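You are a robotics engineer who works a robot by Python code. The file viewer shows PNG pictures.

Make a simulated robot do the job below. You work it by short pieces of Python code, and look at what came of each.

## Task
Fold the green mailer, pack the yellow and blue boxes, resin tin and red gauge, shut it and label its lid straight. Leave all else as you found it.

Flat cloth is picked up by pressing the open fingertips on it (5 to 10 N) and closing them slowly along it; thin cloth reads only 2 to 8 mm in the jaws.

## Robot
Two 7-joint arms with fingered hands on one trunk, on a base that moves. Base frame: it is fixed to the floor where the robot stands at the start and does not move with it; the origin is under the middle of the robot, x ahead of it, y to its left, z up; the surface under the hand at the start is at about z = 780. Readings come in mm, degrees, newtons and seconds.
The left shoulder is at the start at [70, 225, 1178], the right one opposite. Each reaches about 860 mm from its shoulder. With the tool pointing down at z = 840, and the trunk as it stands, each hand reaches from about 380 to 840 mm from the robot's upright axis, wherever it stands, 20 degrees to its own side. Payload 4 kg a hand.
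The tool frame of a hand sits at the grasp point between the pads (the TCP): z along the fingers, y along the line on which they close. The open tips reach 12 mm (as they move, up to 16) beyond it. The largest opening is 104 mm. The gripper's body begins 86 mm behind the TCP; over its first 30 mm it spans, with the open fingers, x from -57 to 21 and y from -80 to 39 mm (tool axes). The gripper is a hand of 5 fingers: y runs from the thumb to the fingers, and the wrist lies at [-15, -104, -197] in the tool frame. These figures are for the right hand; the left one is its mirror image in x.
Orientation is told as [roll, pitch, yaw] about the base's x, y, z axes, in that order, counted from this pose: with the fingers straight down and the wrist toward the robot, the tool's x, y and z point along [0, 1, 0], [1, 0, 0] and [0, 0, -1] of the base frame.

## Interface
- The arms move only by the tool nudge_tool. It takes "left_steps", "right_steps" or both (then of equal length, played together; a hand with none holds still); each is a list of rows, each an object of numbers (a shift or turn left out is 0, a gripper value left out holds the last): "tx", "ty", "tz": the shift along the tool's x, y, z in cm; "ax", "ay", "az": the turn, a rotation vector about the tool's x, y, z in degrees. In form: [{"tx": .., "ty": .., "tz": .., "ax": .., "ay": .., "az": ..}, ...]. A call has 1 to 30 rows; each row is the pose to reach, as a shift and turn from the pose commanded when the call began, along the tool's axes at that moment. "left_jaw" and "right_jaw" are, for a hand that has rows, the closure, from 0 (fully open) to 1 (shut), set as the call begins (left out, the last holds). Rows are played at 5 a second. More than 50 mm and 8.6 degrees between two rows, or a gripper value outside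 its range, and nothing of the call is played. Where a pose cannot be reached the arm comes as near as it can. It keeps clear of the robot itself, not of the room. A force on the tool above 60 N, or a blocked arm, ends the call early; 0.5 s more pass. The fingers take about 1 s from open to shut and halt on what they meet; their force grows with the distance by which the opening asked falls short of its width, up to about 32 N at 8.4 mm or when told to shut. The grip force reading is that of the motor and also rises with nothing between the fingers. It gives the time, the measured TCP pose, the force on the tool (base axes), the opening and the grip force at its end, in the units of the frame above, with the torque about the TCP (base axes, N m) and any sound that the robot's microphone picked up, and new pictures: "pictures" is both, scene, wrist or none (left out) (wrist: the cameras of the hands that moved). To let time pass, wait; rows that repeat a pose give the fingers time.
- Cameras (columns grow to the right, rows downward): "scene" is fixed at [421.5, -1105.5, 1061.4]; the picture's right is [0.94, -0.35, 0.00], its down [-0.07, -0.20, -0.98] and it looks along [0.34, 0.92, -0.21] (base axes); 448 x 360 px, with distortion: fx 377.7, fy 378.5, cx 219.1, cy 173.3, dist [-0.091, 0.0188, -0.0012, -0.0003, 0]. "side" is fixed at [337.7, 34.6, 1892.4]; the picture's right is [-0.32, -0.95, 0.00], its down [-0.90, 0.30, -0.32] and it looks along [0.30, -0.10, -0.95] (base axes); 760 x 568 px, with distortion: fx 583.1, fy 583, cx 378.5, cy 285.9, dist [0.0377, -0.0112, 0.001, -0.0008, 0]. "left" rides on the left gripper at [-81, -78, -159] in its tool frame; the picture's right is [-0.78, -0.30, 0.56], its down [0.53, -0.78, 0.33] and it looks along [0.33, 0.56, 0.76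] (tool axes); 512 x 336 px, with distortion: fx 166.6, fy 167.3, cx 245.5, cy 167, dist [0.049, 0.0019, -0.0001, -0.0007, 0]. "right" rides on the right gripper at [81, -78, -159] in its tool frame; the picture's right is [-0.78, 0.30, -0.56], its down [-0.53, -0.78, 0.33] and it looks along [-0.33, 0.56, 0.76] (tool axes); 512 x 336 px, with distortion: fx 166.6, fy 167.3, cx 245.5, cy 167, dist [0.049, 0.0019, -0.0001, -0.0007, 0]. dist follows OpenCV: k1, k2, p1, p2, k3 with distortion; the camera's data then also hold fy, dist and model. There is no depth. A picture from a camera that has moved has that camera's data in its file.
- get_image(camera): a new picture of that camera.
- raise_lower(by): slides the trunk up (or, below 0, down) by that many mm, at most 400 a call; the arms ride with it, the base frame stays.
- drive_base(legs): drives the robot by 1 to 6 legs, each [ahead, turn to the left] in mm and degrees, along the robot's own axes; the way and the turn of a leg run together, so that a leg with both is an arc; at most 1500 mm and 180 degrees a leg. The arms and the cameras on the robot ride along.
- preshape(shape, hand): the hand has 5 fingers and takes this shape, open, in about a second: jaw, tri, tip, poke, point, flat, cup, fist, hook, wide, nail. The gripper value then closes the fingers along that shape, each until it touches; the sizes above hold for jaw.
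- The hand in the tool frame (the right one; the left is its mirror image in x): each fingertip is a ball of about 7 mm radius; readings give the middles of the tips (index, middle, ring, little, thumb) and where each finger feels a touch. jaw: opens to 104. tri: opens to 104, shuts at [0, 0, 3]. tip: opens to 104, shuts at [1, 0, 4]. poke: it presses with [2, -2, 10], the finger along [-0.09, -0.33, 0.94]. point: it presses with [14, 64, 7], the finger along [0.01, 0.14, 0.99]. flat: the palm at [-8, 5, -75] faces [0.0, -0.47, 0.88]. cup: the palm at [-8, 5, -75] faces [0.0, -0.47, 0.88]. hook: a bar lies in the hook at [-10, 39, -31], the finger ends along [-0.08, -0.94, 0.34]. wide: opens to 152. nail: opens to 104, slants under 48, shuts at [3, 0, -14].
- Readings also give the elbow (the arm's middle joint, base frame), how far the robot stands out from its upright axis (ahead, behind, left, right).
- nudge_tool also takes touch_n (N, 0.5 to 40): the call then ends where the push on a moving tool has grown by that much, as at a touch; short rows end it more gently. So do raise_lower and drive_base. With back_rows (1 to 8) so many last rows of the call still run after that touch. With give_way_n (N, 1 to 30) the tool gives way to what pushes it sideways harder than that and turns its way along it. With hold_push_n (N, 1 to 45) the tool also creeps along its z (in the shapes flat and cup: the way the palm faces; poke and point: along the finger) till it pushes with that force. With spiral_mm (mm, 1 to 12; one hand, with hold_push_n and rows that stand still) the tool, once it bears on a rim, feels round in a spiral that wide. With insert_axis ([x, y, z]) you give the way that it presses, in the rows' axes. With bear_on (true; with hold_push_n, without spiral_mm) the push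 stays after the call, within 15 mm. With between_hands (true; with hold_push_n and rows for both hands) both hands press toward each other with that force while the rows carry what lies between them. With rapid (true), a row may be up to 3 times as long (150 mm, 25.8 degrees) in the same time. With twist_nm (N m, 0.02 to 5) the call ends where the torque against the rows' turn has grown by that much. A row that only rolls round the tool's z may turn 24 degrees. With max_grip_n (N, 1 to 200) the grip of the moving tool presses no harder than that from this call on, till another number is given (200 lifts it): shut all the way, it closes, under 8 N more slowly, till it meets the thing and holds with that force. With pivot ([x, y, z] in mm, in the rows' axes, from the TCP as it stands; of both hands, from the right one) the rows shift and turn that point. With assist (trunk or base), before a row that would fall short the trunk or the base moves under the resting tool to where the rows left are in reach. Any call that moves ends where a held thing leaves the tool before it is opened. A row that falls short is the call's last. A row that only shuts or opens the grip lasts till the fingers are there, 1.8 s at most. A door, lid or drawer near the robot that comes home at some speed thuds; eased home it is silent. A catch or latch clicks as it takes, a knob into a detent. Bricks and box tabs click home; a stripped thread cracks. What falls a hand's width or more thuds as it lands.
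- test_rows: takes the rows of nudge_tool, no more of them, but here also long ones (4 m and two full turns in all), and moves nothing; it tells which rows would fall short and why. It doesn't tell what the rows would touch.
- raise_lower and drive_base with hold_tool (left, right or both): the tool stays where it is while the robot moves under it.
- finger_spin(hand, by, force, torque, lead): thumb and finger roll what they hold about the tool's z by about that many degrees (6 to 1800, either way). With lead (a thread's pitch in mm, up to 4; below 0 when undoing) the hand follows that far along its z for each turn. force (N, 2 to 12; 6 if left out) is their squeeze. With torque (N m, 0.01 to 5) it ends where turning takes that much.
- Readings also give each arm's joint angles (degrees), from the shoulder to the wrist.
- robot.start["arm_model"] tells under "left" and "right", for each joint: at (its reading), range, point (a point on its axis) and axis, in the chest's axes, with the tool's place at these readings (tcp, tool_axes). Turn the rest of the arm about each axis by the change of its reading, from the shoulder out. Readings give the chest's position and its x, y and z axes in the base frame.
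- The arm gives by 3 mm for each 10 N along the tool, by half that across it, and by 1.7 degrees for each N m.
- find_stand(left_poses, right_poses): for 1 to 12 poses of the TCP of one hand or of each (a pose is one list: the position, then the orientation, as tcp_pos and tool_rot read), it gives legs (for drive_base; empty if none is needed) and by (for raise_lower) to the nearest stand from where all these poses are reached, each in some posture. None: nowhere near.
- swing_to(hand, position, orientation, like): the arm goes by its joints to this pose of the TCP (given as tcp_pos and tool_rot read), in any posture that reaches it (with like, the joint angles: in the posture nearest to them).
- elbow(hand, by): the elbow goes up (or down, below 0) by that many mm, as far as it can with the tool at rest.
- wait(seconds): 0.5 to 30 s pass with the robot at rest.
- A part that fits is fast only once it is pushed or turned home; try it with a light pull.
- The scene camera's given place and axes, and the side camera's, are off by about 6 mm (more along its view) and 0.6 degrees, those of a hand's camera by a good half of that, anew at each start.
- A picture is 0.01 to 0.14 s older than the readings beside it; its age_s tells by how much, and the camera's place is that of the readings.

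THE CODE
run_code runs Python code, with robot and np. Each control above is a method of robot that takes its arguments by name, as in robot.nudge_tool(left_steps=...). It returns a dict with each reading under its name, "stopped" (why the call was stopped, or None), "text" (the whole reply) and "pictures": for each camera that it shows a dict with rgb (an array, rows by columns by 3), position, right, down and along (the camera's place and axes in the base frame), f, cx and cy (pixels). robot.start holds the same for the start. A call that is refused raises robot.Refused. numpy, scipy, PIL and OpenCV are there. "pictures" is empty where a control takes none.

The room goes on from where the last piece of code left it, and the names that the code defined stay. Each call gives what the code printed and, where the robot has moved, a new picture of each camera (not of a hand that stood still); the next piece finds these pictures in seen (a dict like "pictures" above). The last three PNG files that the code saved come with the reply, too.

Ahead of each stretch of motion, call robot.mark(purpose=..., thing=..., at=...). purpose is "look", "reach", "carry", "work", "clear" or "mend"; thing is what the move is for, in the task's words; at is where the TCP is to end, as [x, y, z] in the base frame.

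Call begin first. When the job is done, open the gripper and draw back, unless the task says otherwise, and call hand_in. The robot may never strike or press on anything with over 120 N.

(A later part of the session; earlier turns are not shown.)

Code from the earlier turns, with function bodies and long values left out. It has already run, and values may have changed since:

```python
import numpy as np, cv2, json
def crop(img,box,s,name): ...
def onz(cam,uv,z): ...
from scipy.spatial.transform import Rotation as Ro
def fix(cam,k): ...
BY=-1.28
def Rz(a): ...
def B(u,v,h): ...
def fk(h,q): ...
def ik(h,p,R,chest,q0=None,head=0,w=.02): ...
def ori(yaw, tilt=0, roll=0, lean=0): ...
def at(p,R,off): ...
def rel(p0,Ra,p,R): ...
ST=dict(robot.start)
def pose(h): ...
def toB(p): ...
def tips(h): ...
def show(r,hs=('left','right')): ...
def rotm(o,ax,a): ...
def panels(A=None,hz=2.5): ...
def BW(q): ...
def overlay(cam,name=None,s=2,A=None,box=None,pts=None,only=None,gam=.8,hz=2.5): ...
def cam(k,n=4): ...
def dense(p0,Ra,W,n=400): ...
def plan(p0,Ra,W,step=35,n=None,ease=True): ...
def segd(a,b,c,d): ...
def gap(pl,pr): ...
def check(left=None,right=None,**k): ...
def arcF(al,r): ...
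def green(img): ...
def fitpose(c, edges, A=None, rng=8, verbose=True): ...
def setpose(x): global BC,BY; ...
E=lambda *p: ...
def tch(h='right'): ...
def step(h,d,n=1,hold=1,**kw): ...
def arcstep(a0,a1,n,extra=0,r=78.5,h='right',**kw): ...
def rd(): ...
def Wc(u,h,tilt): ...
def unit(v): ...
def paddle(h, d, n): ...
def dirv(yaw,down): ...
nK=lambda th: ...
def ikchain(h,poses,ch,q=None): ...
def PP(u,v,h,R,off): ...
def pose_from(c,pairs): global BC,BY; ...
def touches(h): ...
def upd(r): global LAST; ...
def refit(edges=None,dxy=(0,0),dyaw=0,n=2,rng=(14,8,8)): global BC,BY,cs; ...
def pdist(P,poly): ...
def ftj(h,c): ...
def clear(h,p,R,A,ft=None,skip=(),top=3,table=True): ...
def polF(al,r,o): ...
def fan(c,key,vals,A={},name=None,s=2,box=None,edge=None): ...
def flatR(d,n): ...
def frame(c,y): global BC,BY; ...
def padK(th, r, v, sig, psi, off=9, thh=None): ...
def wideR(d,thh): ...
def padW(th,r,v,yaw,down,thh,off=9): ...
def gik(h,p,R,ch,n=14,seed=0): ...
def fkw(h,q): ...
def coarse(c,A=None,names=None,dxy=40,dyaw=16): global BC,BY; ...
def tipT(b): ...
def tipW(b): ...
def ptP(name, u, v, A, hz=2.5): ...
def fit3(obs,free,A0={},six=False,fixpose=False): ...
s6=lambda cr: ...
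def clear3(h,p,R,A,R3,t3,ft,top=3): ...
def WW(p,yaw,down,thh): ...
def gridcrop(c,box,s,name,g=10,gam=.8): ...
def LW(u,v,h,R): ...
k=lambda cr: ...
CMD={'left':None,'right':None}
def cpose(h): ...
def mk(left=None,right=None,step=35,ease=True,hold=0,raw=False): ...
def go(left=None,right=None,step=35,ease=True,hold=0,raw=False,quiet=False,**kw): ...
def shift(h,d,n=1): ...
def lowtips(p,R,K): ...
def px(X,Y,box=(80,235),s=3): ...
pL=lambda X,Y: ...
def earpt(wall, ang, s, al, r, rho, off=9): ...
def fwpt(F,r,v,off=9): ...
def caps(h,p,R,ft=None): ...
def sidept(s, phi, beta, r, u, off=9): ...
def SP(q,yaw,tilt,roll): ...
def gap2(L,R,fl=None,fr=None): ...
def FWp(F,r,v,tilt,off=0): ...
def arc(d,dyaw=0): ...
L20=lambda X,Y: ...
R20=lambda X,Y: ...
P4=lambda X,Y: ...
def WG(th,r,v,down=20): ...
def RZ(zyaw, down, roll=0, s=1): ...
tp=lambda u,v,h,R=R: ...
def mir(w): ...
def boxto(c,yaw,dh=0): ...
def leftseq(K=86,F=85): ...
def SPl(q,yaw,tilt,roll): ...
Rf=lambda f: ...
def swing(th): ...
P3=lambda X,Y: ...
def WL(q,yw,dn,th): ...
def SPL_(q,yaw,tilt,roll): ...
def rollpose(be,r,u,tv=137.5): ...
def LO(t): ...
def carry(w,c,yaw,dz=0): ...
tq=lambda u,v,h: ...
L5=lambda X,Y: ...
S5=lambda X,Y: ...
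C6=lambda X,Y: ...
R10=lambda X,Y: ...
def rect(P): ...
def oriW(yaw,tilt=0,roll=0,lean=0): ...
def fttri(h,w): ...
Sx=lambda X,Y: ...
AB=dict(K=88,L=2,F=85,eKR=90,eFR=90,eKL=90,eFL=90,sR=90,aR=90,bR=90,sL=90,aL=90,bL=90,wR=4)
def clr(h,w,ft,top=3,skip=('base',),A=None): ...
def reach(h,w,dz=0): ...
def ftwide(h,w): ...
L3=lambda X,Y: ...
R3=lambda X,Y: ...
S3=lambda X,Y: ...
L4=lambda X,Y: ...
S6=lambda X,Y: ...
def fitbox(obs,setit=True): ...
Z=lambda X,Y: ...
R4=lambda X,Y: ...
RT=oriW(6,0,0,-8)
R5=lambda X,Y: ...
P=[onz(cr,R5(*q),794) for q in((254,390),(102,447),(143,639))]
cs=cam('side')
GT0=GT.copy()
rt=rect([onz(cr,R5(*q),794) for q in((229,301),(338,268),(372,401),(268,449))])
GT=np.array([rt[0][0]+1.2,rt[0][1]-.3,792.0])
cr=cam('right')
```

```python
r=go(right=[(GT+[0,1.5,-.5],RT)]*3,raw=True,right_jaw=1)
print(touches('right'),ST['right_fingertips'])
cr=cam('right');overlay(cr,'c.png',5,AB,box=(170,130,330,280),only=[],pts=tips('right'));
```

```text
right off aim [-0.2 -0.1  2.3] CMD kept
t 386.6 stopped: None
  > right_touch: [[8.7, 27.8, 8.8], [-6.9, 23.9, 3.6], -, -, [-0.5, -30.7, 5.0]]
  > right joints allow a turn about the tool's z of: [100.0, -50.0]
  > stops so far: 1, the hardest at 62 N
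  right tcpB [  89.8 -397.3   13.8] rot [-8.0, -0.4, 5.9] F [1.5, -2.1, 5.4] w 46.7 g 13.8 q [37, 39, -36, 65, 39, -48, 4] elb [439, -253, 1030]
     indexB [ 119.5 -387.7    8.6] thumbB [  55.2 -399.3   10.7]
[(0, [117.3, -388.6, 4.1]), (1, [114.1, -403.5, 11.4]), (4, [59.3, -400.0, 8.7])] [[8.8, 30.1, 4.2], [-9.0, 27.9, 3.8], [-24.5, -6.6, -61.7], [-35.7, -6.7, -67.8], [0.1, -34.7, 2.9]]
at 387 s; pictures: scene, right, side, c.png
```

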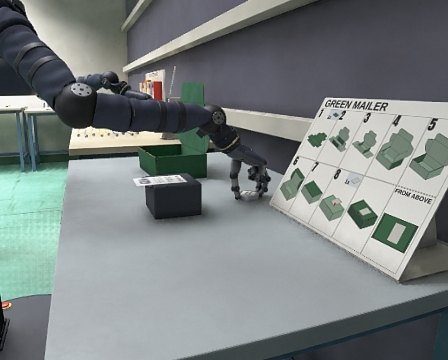

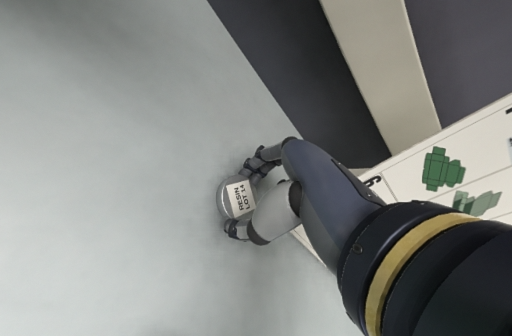

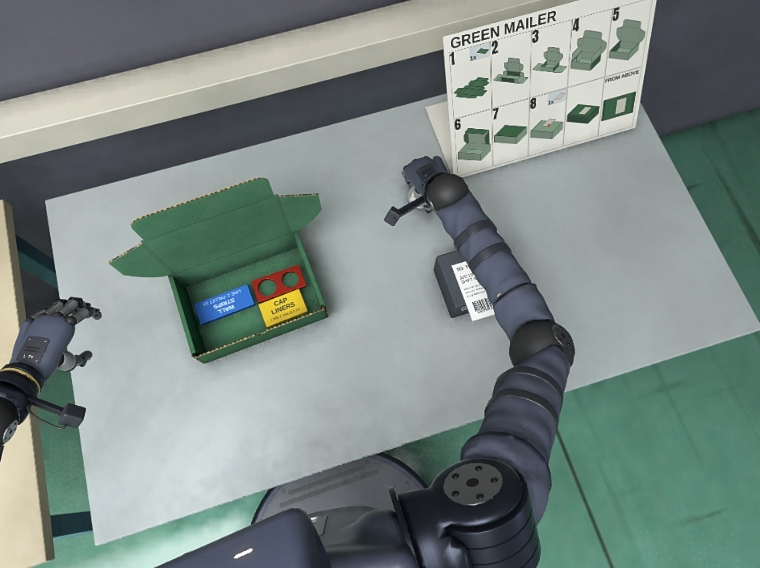

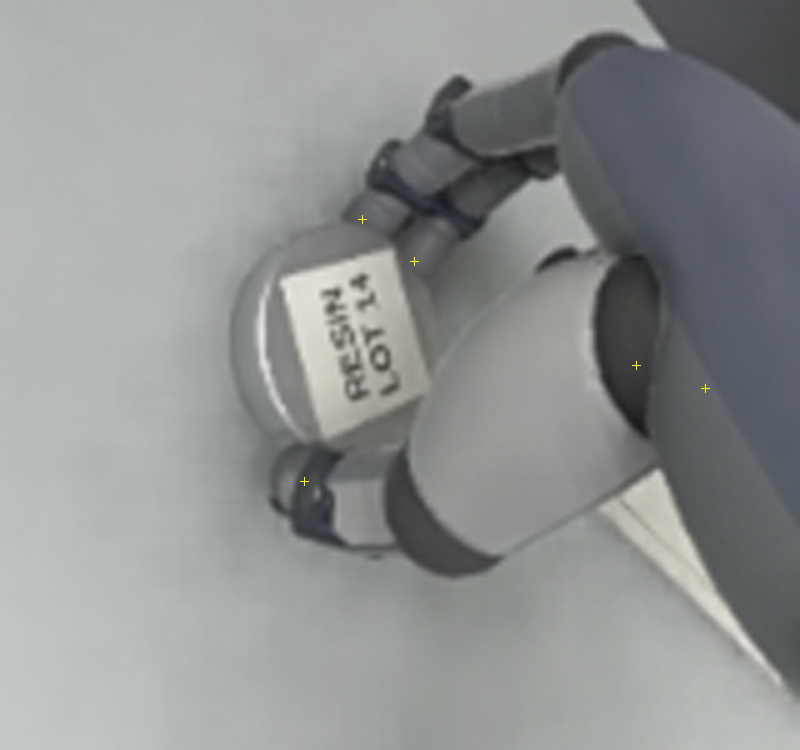

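```python
pr,Rr=pose('right');P=[onz(cr,R5(*q),794) for q in((391,249),(281,276),(323,437))];cT=(P[0]+P[2])/2;offT=Rr.T@(cT-pr);print(offT.round(1))
frT=np.array(ST['right_fingertips']);RTp=ori(84,0,0,-8)
def tinpose(u,v,h): p=B(u,v,h);d=RTp@offT;return (p-[d[0],d[1],0],RTp)
WR=[(pr+[-3,3,30],Rr),(np.array([790,-170,895.]),oriW(22,0,0,-8)),(B(-30,-190,128),ori(48,0,0,-8)),(B(-42,-30,125),ori(78,0,0,-8)),tinpose(-42,38,100),tinpose(-42,40,46)]
PL=check(right=WR,step=38)
for b in PL['right']: print(toB(b[0]).round(),clr('right',b,frT,2))
print(clr('right',tinpose(-42,40,17),fttri('right',62),4))
```

```text
[ 0.6 -0.5 -0.3]
rows 17 hand gap (132.4, 'f0b', 'f1a')
every row is in reach
right fingertips at the last pose, as now bent (base frame): [[688.0, 238.0, 820.0], [704.0, 235.0, 822.0], [709.0, 200.0, 891.0], [720.0, 198.0, 897.0], [692.0, 173.0, 822.0]]
[  89. -396.   30.] [(42.8, 'f3a', 'card1'), (46.2, 'f3b', 'card1')]
[  80. -388.   65.] [(58.5, 'f3a', 'card1'), (60.5, 'f3b', 'card1')]
[  61. -371.   92.] [(80.7, 'thumb', 'dispenser'), (90.6, 'f3a', 'card1')]
[  39. -348.  112.] [(65.7, 'thumb', 'dispenser'), (92.0, 'thumb0', 'dispenser')]
[  19. -318.  119.] [(58.6, 'thumb', 'dispenser'), (89.4, 'f0a', 'wR')]
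[   2. -286.  123.] [(60.7, 'f0a', 'wR'), (62.7, 'f0b', 'wR')]
[ -13. -252.  126.] [(43.9, 'f1a', 'wR'), (45.9, 'f1b', 'wR')]
[ -24. -216.  128.] [(44.6, 'f1a', 'wR'), (46.6, 'f1b', 'wR')]
[ -32. -180.  128.] [(41.4, 'f0b', 'aR'), (41.4, 'f0b', 'sR')]
[ -36. -143.  128.] [(34.9, 'f0b', 'aR'), (34.9, 'f0b', 'bR')]
[ -39. -106.  127.] [(36.5, 'thumb', 'aR'), (36.5, 'thumb', 'sR')]
[-41. -68. 126.] [(38.2, 'thumb', 'aR'), (38.2, 'thumb', 'bR')]
[-42. -31. 125.] [(48.1, 'thumb', 'F'), (51.1, 'f0b', 'F')]
[-42.   6. 119.] [(45.0, 'thumb', 'F'), (46.1, 'f0b', 'F')]
[-41.  38. 102.] [(35.9, 'f0b', 'F'), (37.1, 'thumb', 'F')]
[-41.  40.  65.] [(20.3, 'f1a', 'aL'), (20.3, 'f1a', 'bL')]
[-41.  40.  46.] [(12.2, 'f1a', 'aL'), (12.2, 'f1a', 'bL')]
[(7.5, 'f1a', 'bL'), (9.5, 'f1b', 'bL'), (10.0, 'f0a', 'bL'), (11.0, 'f1a', 'eFL')]
at 387 s; pictures: scene, side
```

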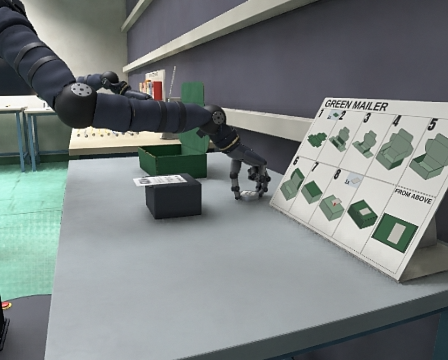

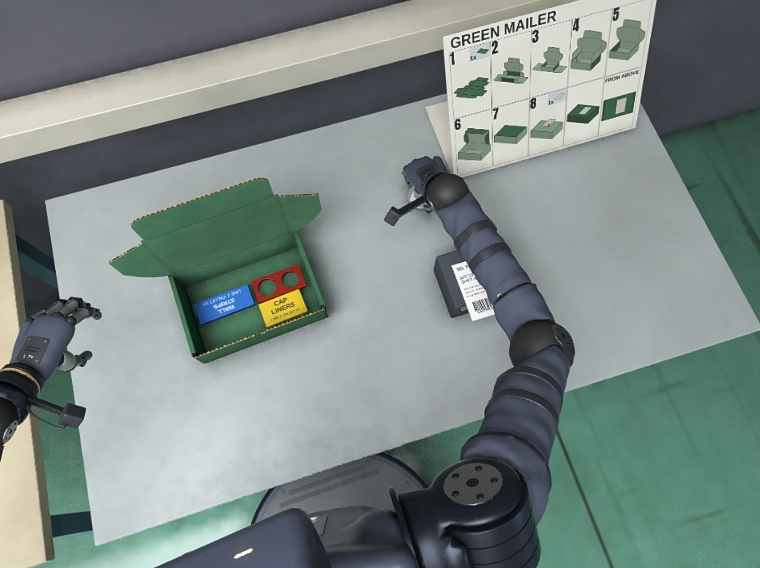

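```python
WR[-1]=tinpose(-43,43,46)
robot.mark(purpose='carry',thing='resin tin',at=tinpose(-43,43,17)[0].round().tolist())
r=go(right=WR,step=38)
cs=cam('side');cr=cam('right');cl=cam('left')
overlay(cr,'c.png',5,AB,box=(170,110,330,280),only=[],pts=tips('right'))
overlay(cl,'b.png',4,AB,box=(290,20,512,200),only=[]);
```

```text
right off aim [-0.3  2.2 -1.5] 
t 390.5 stopped: None
  > right_touch: [[7.5, 24.9, 4.0], [-7.2, 23.1, 4.0], -, -, [-0.2, -30.5, 3.3]]
  > right joints allow a turn about the tool's z of: [100.0, -150.0]
  > stops so far: 1, the hardest at 62 N
  right tcpB [-42.4  45.7  44.5] rot [-7.9, 0.2, 87.1] F [-0.3, -0.4, 0.5] w 46.0 g 13.8 q [42, 17, -59, 88, 59, -63, -38] elb [486, -136, 999]
     indexB [-46.5  74.8  39.4] thumbB [-45.8  11.1  41.7]
at 390 s; pictures: scene, right, side, c.png, b.png
```

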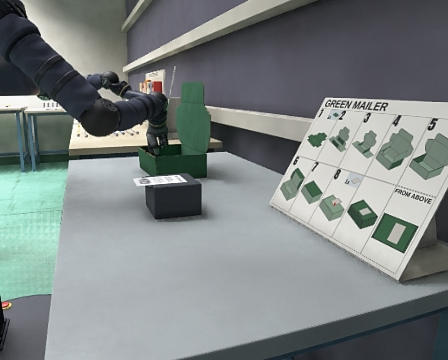

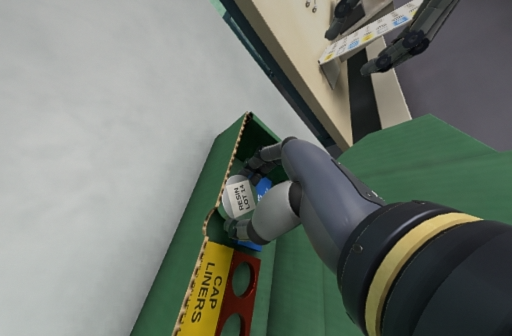

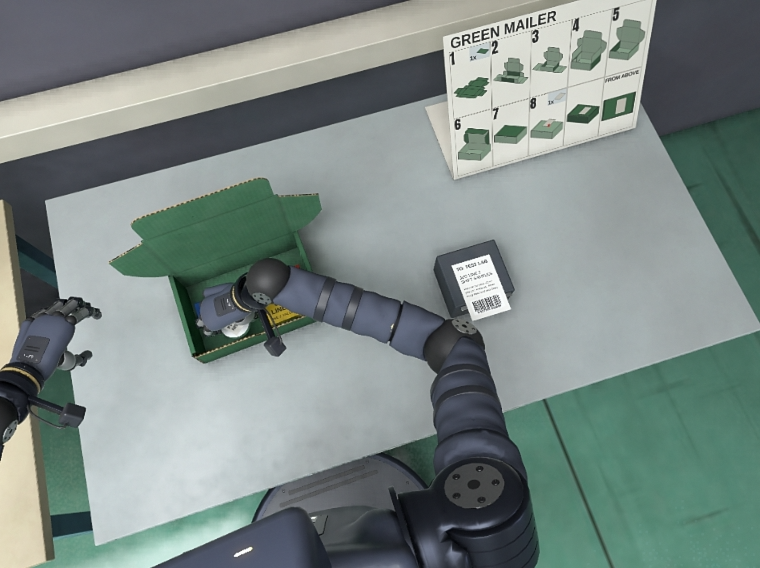

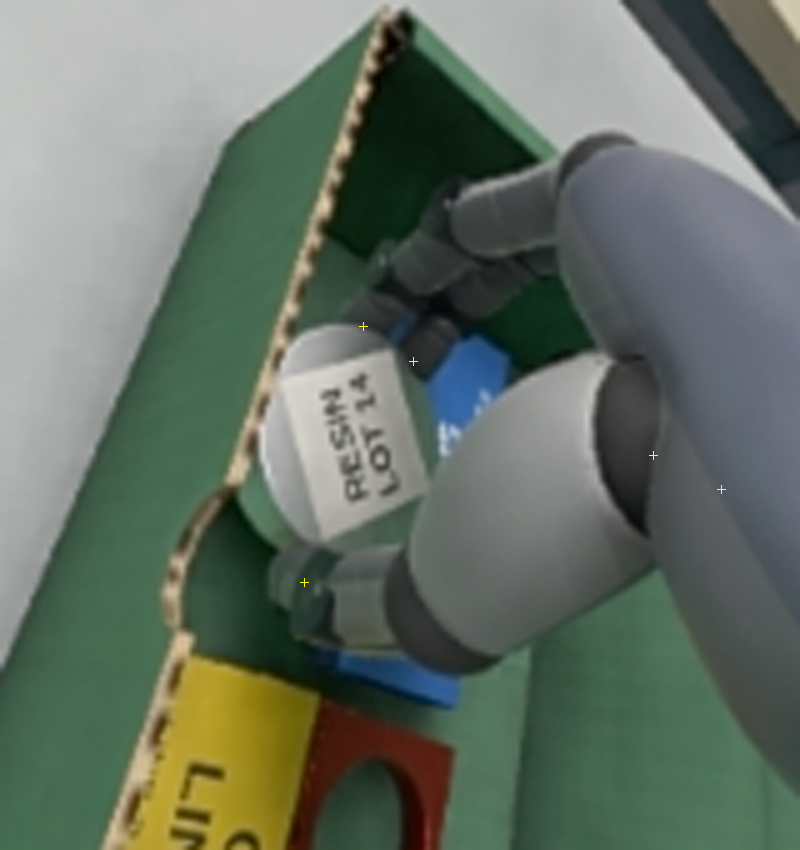

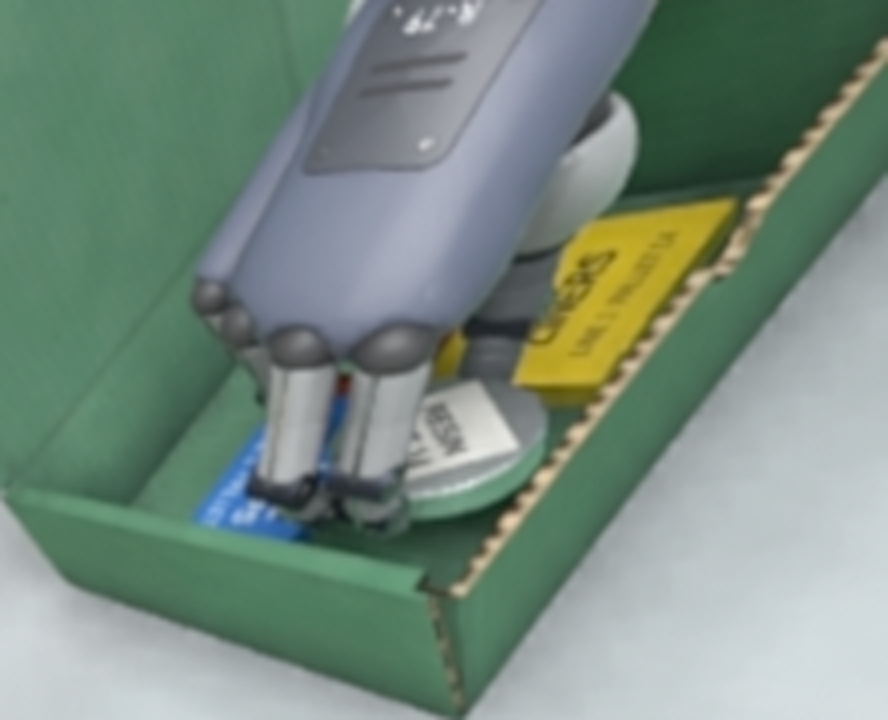

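```python
R5=lambda X,Y:px(X,Y,(170,110),5)
print('blue near',toB(onz(cr,R5(338,655),796.3)).round(1),toB(onz(cr,R5(392,328),796.3)).round(1),'yellow far',toB(onz(cr,R5(322,696),794.3)).round(1),'front top',toB(onz(cr,R5(270,380),858)).round(1))
r=go(right=[tinpose(-43.5,42,h) for h in (37,27,20.5,17.5)],raw=True)
print(touches('right'))
cr=cam('right');cl=cam('left')
overlay(cr,'c.png',5,AB,box=(170,110,330,280),only=[],pts=tips('right'))
overlay(cl,'b.png',4,AB,box=(290,20,512,200),only=[]);
```

```text
blue near [-12.3   4.   16.3] [-20.4  94.2  16.3] yellow far [-12.7  -5.5  14.3] front top [-88.7  31.3  78. ]
right off aim [-0.6  0.1 -0.6] 
t 391.6 stopped: None
  > right_touch: [[6.7, 24.5, 3.7], [-7.1, 22.9, 4.3], -, -, [0.1, -30.4, 3.9]]
  > right joints allow a turn about the tool's z of: [100.0, -140.0]
  > stops so far: 1, the hardest at 62 N
  right tcpB [-43.4  42.5  16.9] rot [-7.9, 0.2, 87.0] F [0.4, -0.2, -1.2] w 46.0 g 14.4 q [40, 17, -60, 85, 58, -60, -41] elb [477, -131, 990]
     indexB [-47.4  71.7  11.8] thumbB [-46.8   8.   14.1]
[(0, [-46.9, 67.5, 12.2]), (1, [-33.4, 64.5, 13.5]), (4, [-46.2, 12.2, 13.1])]
at 392 s; pictures: scene, right, side, c.png, b.png
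```

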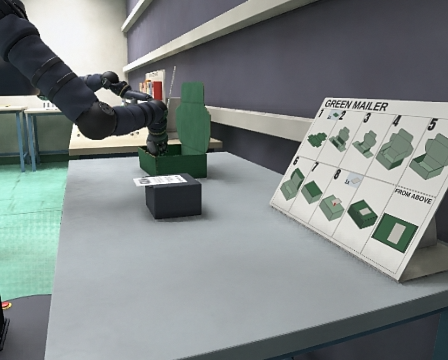

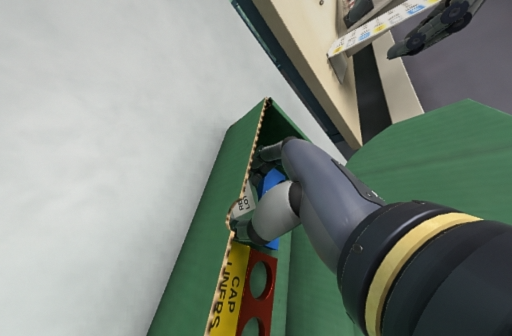

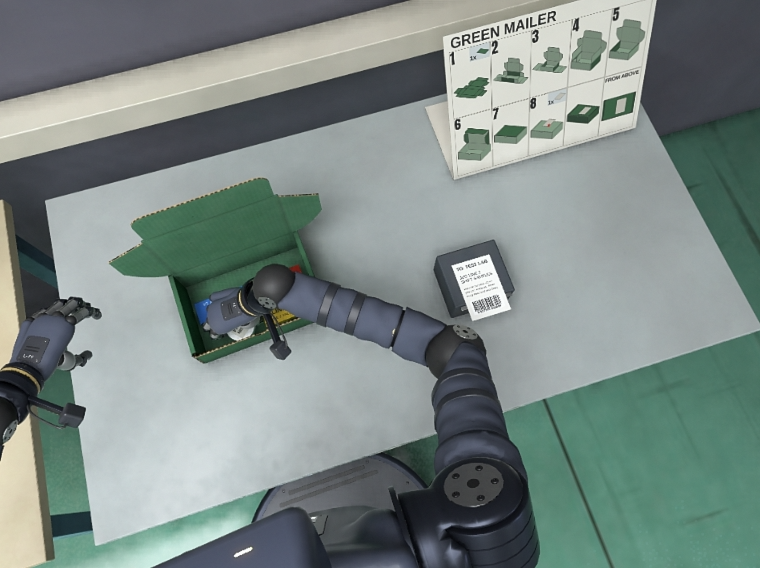

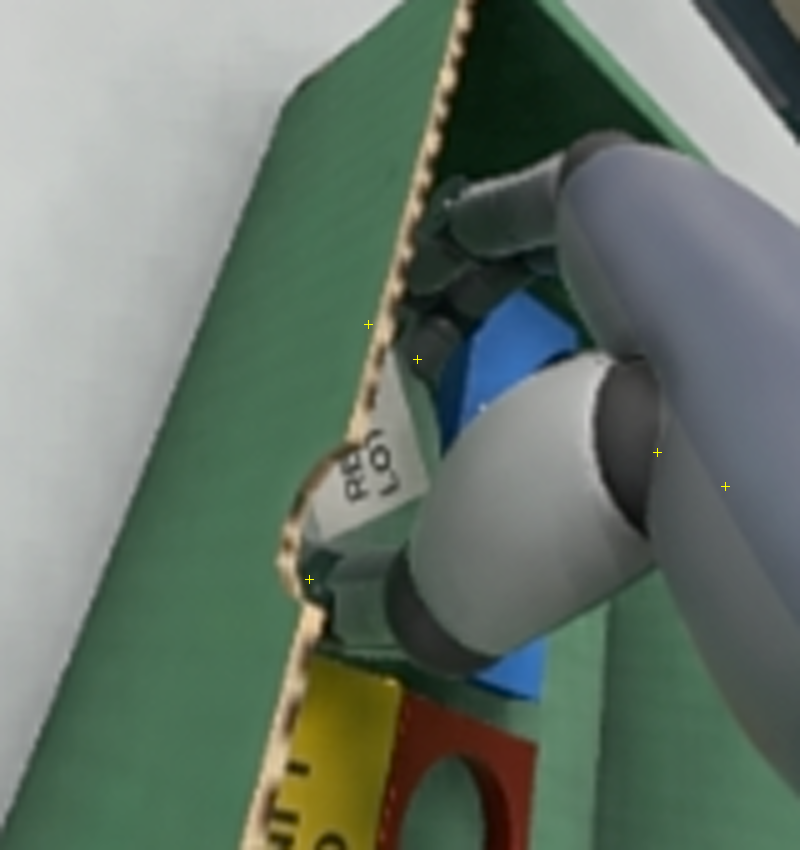

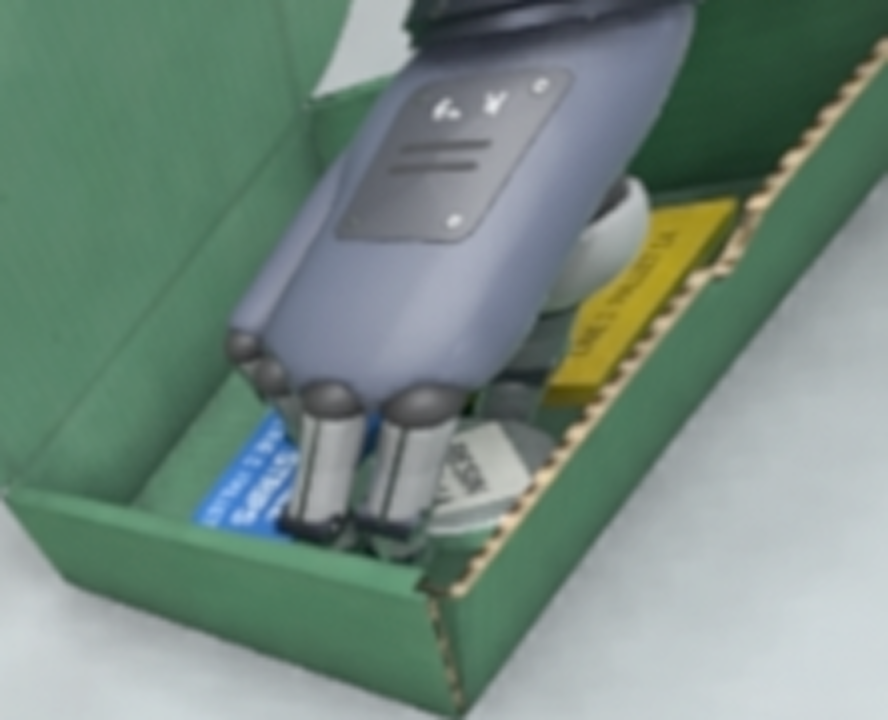

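```python
robot.mark(purpose='clear',thing='resin tin',at=tinpose(-43,42,110)[0].round().tolist())
r=go(right=[tinpose(-43.3,42,17),tinpose(-43.3,42,17.5),tinpose(-43.3,42,18.5)],raw=True,right_jaw=0.40)
print(touches('right'));print(LAST['text'])
print({k:(v['at'],v['range']) if isinstance(v,dict) else v for k,v in enumerate(robot.start['arm_model']['right']['joints'])} if 'joints' in robot.start['arm_model']['right'] else robot.start['arm_model']['right'])
```

```text
right off aim [-0.2 -0.9  0.3] 
t 392.7 stopped: None
  > right joints allow a turn about the tool's z of: [100.0, -140.0]
  > stops so far: 1, the hardest at 62 N
  right tcpB [-42.9  41.6  18.8] rot [-8.1, -0.4, 87.0] F [0.0, 0.4, -0.7] w 63.4 g 0.0 q [40, 18, -59, 86, 59, -60, -41] elb [476, -136, 988]
     indexB [-47.1  80.2  13.2] thumbB [-46.9   0.8  15.3]
[]
t: 392.7
left_tcp_pos: [708.8, 422.0, 945.7]
left_tool_rot: [0.2, -18.0, -26.9]
left_force: [0.5, -0.1, 0.9]
left_wrist_torque: [-0.05, 0.0, -0.02]
left_grip_width: 51.3
left_grasp_force: 0.0
left_shape: wide
left_fingertips: [[-6.0, 32.5, 3.8], [11.6, 32.3, 3.9], [27.7, 34.0, 1.0], [42.1, 34.6, -12.2], [-0.1, -33.7, 2.9]]
left_joint angles: [12.2, 61.0, -21.9, 120.9, 48.7, -44.1, 15.4]
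left_elbow: [317.7, 681.1, 1073.8]
right_tcp_pos: [693.2, 207.4, 798.8]
right_tool_rot: [-8.1, -0.4, 87.0]
right_force: [0.0, 0.4, -0.7]
right_wrist_torque: [0.0, -0.01, 0.0]
right_grip_width: 63.4
right_grasp_force: 0.0
right_shape: tri
right_fingertips: [[9.1, 37.9, 4.6], [-8.4, 37.6, 4.0], [-24.9, -8.0, -59.7], [-37.1, -7.2, -66.9], [0.1, -41.0, 3.2]]
right_joint angles: [39.8, 17.6, -59.2, 85.8, 58.8, -59.5, -41.0]
right_elbow: [475.8, -135.6, 988.0]
right joints allow a turn about the tool's z of: [100.0, -140.0]
trunk travel left (down, up): [-723.0, 217.0]
robot x, y, heading: [195.4, 170.7, 0.2]
stands out: [573.0, 270.0, 591.0, 386.0]
chest position: [194.4, 171.7, 1227.4]
chest axes: [[1.0, 0.0005, -0.0001], [-0.0005, 1.0, -0.0001], [0.0001, 0.0001, 1.0]]
stops so far: 1, the hardest at 62 N
{'at': [19.51, 37.3, -4.2, 128.12, 34.45, -101.49, 25.38], 'range': [[-66.0, 170.0], [-23.0, 147.0], [-147.0, 147.0], [2.0, 144.0], [-164.0, 164.0], [-115.0, 115.0], [-172.0, 172.0]], 'point': [[69.8, -154.9, 0.1], [69.8, -224.9, 0.1], [96.1, -284.9, -74.1], [176.6, -423.8, -241.5], [250.8, -390.9, -181.0], [374.6, -302.4, -35.2], [407.7, -302.4, -79.1]], 'axis': [[0.0, -1.0, 0.0001], [-0.9426, 0.0, -0.334], [0.2657, -0.6061, -0.7497], [-0.1329, -0.7933, 0.5942], [0.5872, 0.42, 0.692], [0.3421, -0.9035, 0.258], [0.6019, -0.0001, -0.7986]], 'slides': [False, False, False, False, False, False, False], 'tcp': [479.1, -287.4, -232.4], 'tool_axes': [[0.0001, 1.0, -0.0001], [1.0, -0.0001, 0.0001], [0.0001, -0.0001, -1.0]]}
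at 393 s; pictures: scene, right, side
```

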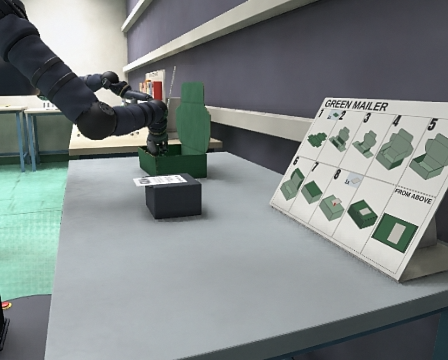

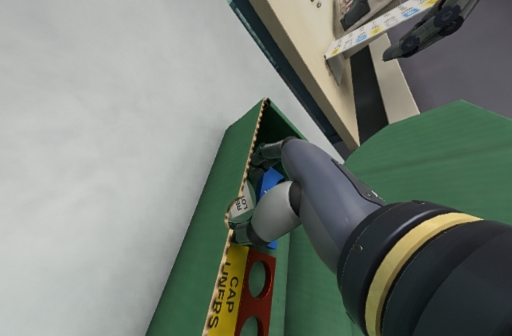

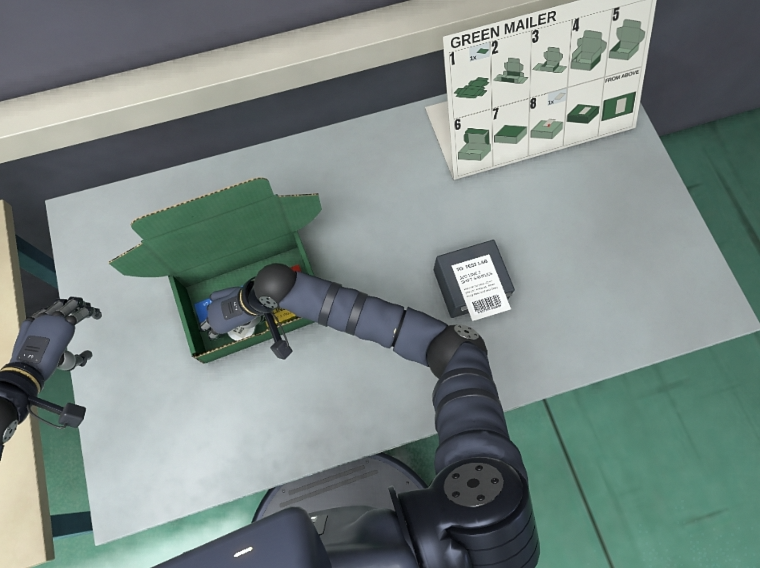

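```python
KK=89.
def lidf(lam):
    H=np.array([81+78*np.cos(np.radians(KK)),0,1.25+78*np.sin(np.radians(KK))]);a=np.radians(lam)
    return H,np.array([-np.sin(a),0,np.cos(a)]),np.array([-np.cos(a),0,-np.sin(a)])
V=np.array([0,1.,0]);c_=lambda a:np.cos(np.radians(a));s_=lambda a:np.sin(np.radians(a))
def mkR(y,z): return Rz(BY)@np.array([np.cross(y,z),y,z]).T
def TPz(sd,lam,T,r,v,gam,Th=None,off=0):
    H,s,n=lidf(lam);t=c_(T)*s+s_(T)*n;Th=T if Th is None else Th;th=c_(Th)*s+s_(Th)*n;m=s_(Th)*s-c_(Th)*n
    z=-c_(gam)*th-s_(gam)*sd*V
    return (B(*(H+159*s+r*t+v*V-off*z)),mkR(m,z))
def WPz(sd,lam,al,alh,sw=112,d=44,down=58,off=0,lamh=None):
    H,s,n=lidf(lam);w=c_(al)*sd*V+s_(al)*n;P=H+sw*s+115*sd*V+d*w
    if lamh is not None: H,s,n=lidf(lamh)
    wh=c_(alh)*sd*V+s_(alh)*n;m=s_(alh)*sd*V-c_(alh)*n;z=-c_(down)*wh-s_(down)*s
    return (B(*(P-off*z)),mkR(m,z))
def AA(lam,T=0,w=0): return {**AB,'K':KK,'L':lam+90-KK,'T':T,'wL':w,'wR':w}
chs=np.array(LAST['chest position'],float)
fL0=fttri('left',3);fR0=fttri('right',3)
for gam in (40,60):
    print('tuck gam',gam);q=np.array(ST['left_joint angles'],float)
    for T in (0,30,60,90,110):
        w=TPz(1,1.5,T,48,84,gam);q,e,pts=ik('left',*w,chs,q)
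        print(T,toB(w[0]).round(),clear('left',*w,AA(1.5,T),fL0,top=3,skip=('T',)),q.round(),round(e,1),toB(pts[3]).round(),toB(pts[5]).round())
print('wings')
qr=np.array(ST['right_joint angles'],float)
for lam,al,alh in((1.5,0,0),(1.5,30,32),(1.5,60,50),(1.5,100,62),(20,100,62),(45,98,62)):
    a=WPz(1,lam,al,alh);b=WPz(-1,lam,al,alh);qr,e,pts=ik('right',*b,chs,qr)
    print(lam,al,toB(b[0]).round(),clear('right',*b,AA(lam,56,al),fR0,top=3,skip=('wR',)),gap2(a,b,fL0,fR0),qr.round(),round(e,1),toB(pts[3]).round(),toB(pts[5]).round())
```

```text
tuck gam 40
0 [ 77.  84. 286.] [(30.5, 'f1b', 'L'), (37.0, 'thumb', 'L'), (42.2, 'f0b', 'L')] [ 45.  27. -28. 103.  48. -73.  55.] 0.0 [-230.  383.  249.] [-31. 222. 425.]
30 [ 53.  84. 279.] [(30.5, 'f1b', 'L'), (37.0, 'thumb', 'L'), (42.2, 'f0b', 'L')] [ 25.  29. -25. 117.  27. -46.  48.] 0.0 [-313.  399.  190.] [-110.  222.  345.]
60 [ 36.  84. 261.] [(30.5, 'f1b', 'L'), (37.0, 'thumb', 'L'), (42.2, 'f0b', 'L')] [  8.  24. -22. 113.  11.  -6.  34.] 0.0 [-391.  380.  150.] [-138.  222.  237.]
90 [ 30.  84. 237.] [(30.5, 'f1b', 'L'), (36.0, 'thumb', 'L'), (40.5, 'f1b', 'wL')] [  9.  19. -24.  91.   3.  39.  23.] 0.0 [-391.  352.  140.] [-109.  222.  129.]
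110 [ 34.  84. 221.] [(-8.2, 'cam', 'F'), (-8.2, 'cam', 'eFL'), (-3.8, 'cam', 'sL')] [ 17.  14. -25.  69.  -2.  69.  15.] 0.0 [-345.  322.  146.] [-60. 222.  72.]
tuck gam 60
0 [ 77.  84. 286.] [(29.7, 'f1b', 'L'), (32.8, 'f3a', 'L'), (34.8, 'f3b', 'L')] [ 36.  29. -23. 101.  61. -56.  53.] 0.0 [-267.  398.  222.] [-30. 262. 369.]
30 [ 53.  84. 279.] [(29.7, 'f1b', 'L'), (32.8, 'f3a', 'L'), (34.8, 'f3b', 'L')] [ 23.  34. -25. 108.  62. -25.  29.] 0.0 [-327.  423.  197.] [-81. 262. 298.]
60 [ 36.  84. 261.] [(29.7, 'f1b', 'L'), (32.8, 'f3a', 'L'), (34.8, 'f3b', 'L')] [ 27.  44. -48. 100.  39.  22.  36.] 0.0 [-324.  465.  233.] [-89. 262. 210.]
90 [ 30.  84. 237.] [(29.7, 'f1b', 'L'), (32.8, 'f3a', 'L'), (34.8, 'f3b', 'L')] [ 30.  36. -53.  80.  23.  56.  28.] 0.0 [-303.  427.  214.] [-53. 262. 130.]
110 [ 34.  84. 221.] [(29.4, 'f1b', 'L'), (30.4, 'thumb', 'L'), (30.6, 'f3b', 'wL')] [ 36.  27. -55.  59.  14.  79.  21.] 0.0 [-269.  382.  210.] [ -8. 262.  92.]
wings
1.5 0 [  79. -159.  191.] [(26.1, 'f0b', 'L'), (33.6, 'thumb', 'L'), (40.7, 'f1b', 'L')] (282.5, 'f0b', 'f0b') [ 37.  29. -22.  92.  52. -69.  30.] 0.0 [-303. -358.  225.] [ -29. -276.  348.]
1.5 30 [  57. -153.  191.] [(26.4, 'f0b', 'L'), (33.3, 'thumb', 'L'), (39.7, 'thumb0', 'T')] (196.5, 'cam', 'cam') [ 27.  19. -20. 110.  14. -81.  66.] 0.0 [-333. -308.  176.] [ -97. -197.  346.]
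1.5 60 [  41. -137.  190.] [(24.3, 'f0b', 'L'), (28.5, 'thumb0', 'T'), (35.3, 'thumb', 'L')] (117.5, 'cam', 'cam') [ 25.  12. -25. 113.  -7. -92.  81.] 0.0 [-334. -262.  161.] [-120. -132.  345.]
1.5 100 [  36. -107.  190.] [(16.7, 'thumb0', 'T'), (20.0, 'palm2', 'T'), (21.3, 'f0b', 'L')] (32.6, 'cam', 'cam') [  27.    4.  -31.  110.  -22. -100.   91.] 0.0 [-323. -217.  160.] [-121.  -70.  345.]
20 100 [   3. -107.  170.] [(16.7, 'thumb0', 'T'), (20.0, 'palm2', 'T'), (21.3, 'f0b', 'L')] (32.6, 'cam', 'cam') [ 12.  12. -38. 118. -37. -82. 109.] 0.0 [-404. -256.  133.] [-195.  -70.  267.]
45 98 [ -28. -109.  128.] [(17.3, 'thumb0', 'T'), (21.2, 'palm2', 'T'), (21.4, 'f3b', 'sR')] (35.6, 'cam', 'cam') [  5.  22. -52. 107. -70. -70. 152.] 0.0 [-450. -307.  138.] [-248.  -72.  132.]
at 393 s; pictures: none, as the robot has not moved
```

```python
robot.mark(purpose='reach',thing='green mailer lid tuck flap and right wing',at=TPz(1,1.5,0,48,84,60)[0].round().tolist())
r=upd(robot.preshape(shape='tri',hand='left'));CMD['left']=CMD['right']=None
pl,Rl=pose('left');pr,Rr=pose('right')
preL=TPz(1,1.5,0,48,84,60,off=62);preR=WPz(-1,1.5,3,3,off=60)
def slerp(Ra,Rb,f): return Ro.from_rotvec(Ro.from_matrix(Rb@Ra.T).as_rotvec()*f).as_matrix()@Ra
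WL_=[(B(20,225,262),slerp(Rl,preL[1],.55)),(B(66,178,325),slerp(Rl,preL[1],.9)),preL]
WR=[(pr+[0,0,35],Rr),(B(-42,36,112),slerp(Rr,preR[1],.05)),(B(-30,-90,180),slerp(Rr,preR[1],.45)),(B(25,-195,240),slerp(Rr,preR[1],.85)),preR]
PL=check(left=WL_,right=WR,step=38)
for i,(a,b) in enumerate(zip(PL['left'],PL['right'])): print(toB(a[0]).round(),clr('left',a,fttri('left',44),1,A=AA(1.5)),toB(b[0]).round(),clr('right',b,fttri('right',63),1,A=AA(1.5)))
```

```text
rows 16 hand gap (136.8, 'f0b', 'f1a')
every row is in reach
left fingertips at the last pose, as now bent (base frame): [[866.0, 306.0, 1105.0], [866.0, 314.0, 1089.0], [796.0, 367.0, 1102.0], [794.0, 377.0, 1095.0], [747.0, 306.0, 1095.0]]
right fingertips at the last pose, as now bent (base frame): [[862.0, -8.0, 1025.0], [862.0, -23.0, 1015.0], [816.0, -69.0, 1056.0], [815.0, -81.0, 1055.0], [785.0, -17.0, 1019.0]]
[-15. 255. 172.] [(67.8, 'f1a', 'wL')] [-43.  41.  37.] [(6.5, 'f1a', 'bL')]
[-12. 253. 184.] [(68.5, 'f0a', 'wL')] [-43.  41.  72.] [(22.4, 'f0b', 'aL')]
[ -9. 251. 196.] [(68.6, 'f0b', 'wL')] [-42.  37. 108.] [(36.6, 'thumb', 'F')]
[ -5. 247. 208.] [(65.9, 'f0b', 'wL')] [-41.  26. 128.] [(47.5, 'thumb', 'F')]
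[  0. 243. 220.] [(62.3, 'f0b', 'wL')] [-40.   4. 143.] [(56.7, 'palm1', 'L')]
[  5. 238. 232.] [(60.3, 'f0b', 'wL')] [-38. -25. 155.] [(52.0, 'palm1', 'L')]
[ 11. 233. 244.] [(60.7, 'f0b', 'wL')] [-35. -55. 165.] [(47.7, 'palm1', 'T')]
[ 17. 228. 256.] [(61.3, 'f1b', 'wL')] [-31. -82. 176.] [(43.6, 'palm1', 'T')]
[ 24. 222. 269.] [(64.4, 'f1b', 'wL')] [ -27. -106.  189.] [(41.0, 'f1a', 'L')]
[ 32. 215. 285.] [(71.6, 'f1b', 'wL')] [ -19. -132.  203.] [(30.2, 'f1a', 'T')]
[ 42. 207. 301.] [(77.6, 'f0b', 'T')] [ -10. -158.  218.] [(33.9, 'f1b', 'wR')]
[ 53. 197. 315.] [(73.1, 'f0b', 'T')] [   2. -179.  230.] [(30.9, 'f1b', 'wR')]
[ 62. 185. 324.] [(67.4, 'f0b', 'T')] [  16. -193.  238.] [(26.1, 'f1b', 'wR')]
[ 69. 169. 324.] [(56.2, 'f0b', 'T')] [  34. -195.  241.] [(21.7, 'f1b', 'wR')]
[ 74. 148. 320.] [(40.7, 'f0b', 'T')] [  60. -194.  242.] [(27.8, 'f1b', 'wR')]
[ 76. 138. 317.] [(33.8, 'f0b', 'T')] [  74. -191.  242.] [(36.0, 'f1b', 'wR')]
at 394 s; pictures: scene, left, side
```

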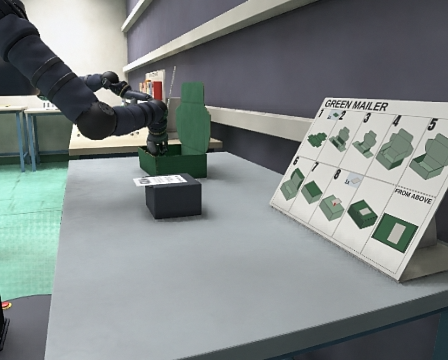

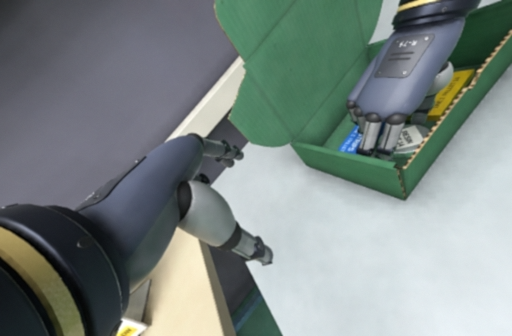

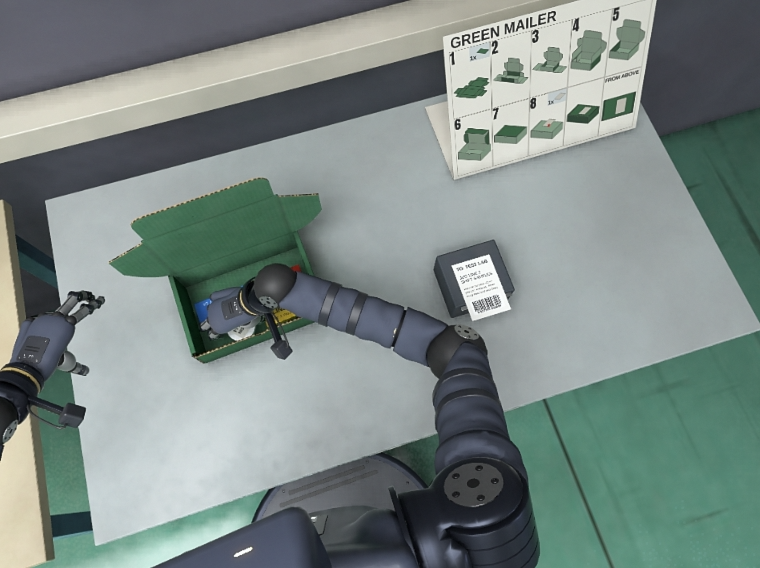

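```python
r=go(left=WL_,right=WR,step=38,left_jaw=0.58)
cs=cam('side');cr=cam('right');cl=cam('left');cc=cam('scene')
A=AA(1.5);A['wR']=4
overlay(cs,'a.png',4,A,box=(100,160,350,375))
overlay(cr,'c.png',2.5,A,only=['K','L','T','wR','wL','F','sR'],pts=tips('right'))
overlay(cl,'b.png',2.5,A,only=['K','L','T','wR','wL','F','sL'],pts=tips('left'));
```

```text
left off aim [-0.8 -1.8  1.5] 
right off aim [ 0.2  0.1 -0.2] 
t 399.3 stopped: None
  > left joints allow a turn about the tool's z of: [130.0, -160.0]
  > right joints allow a turn about the tool's z of: [150.0, -120.0]
  > stops so far: 1, the hardest at 62 N
  left tcpB [ 75.2 136.  318.7] rot [-60.0, -1.7, 2.9] F [-0.4, -0.2, 0.1] w 42.8 g 0.1 q [39, 39, -23, 101, 73, -55, 52] elb [442, 599, 1034]
     indexB [104.2 127.8 325.2] thumbB [ 45.4 133.6 316.1]
  right tcpB [  74.4 -190.6  241.8] rot [32.5, -1.4, 0.3] F [0.2, -0.6, 0.3] w 63.0 g 0.1 q [43, 38, -26, 95, 59, -69, 38] elb [460, -251, 1045]
     indexB [ 112.7 -182.3  243.7] thumbB [  36.1 -187.4  238.6]
at 399 s; pictures: scene, right, left, side, a.png, c.png, b.png
```

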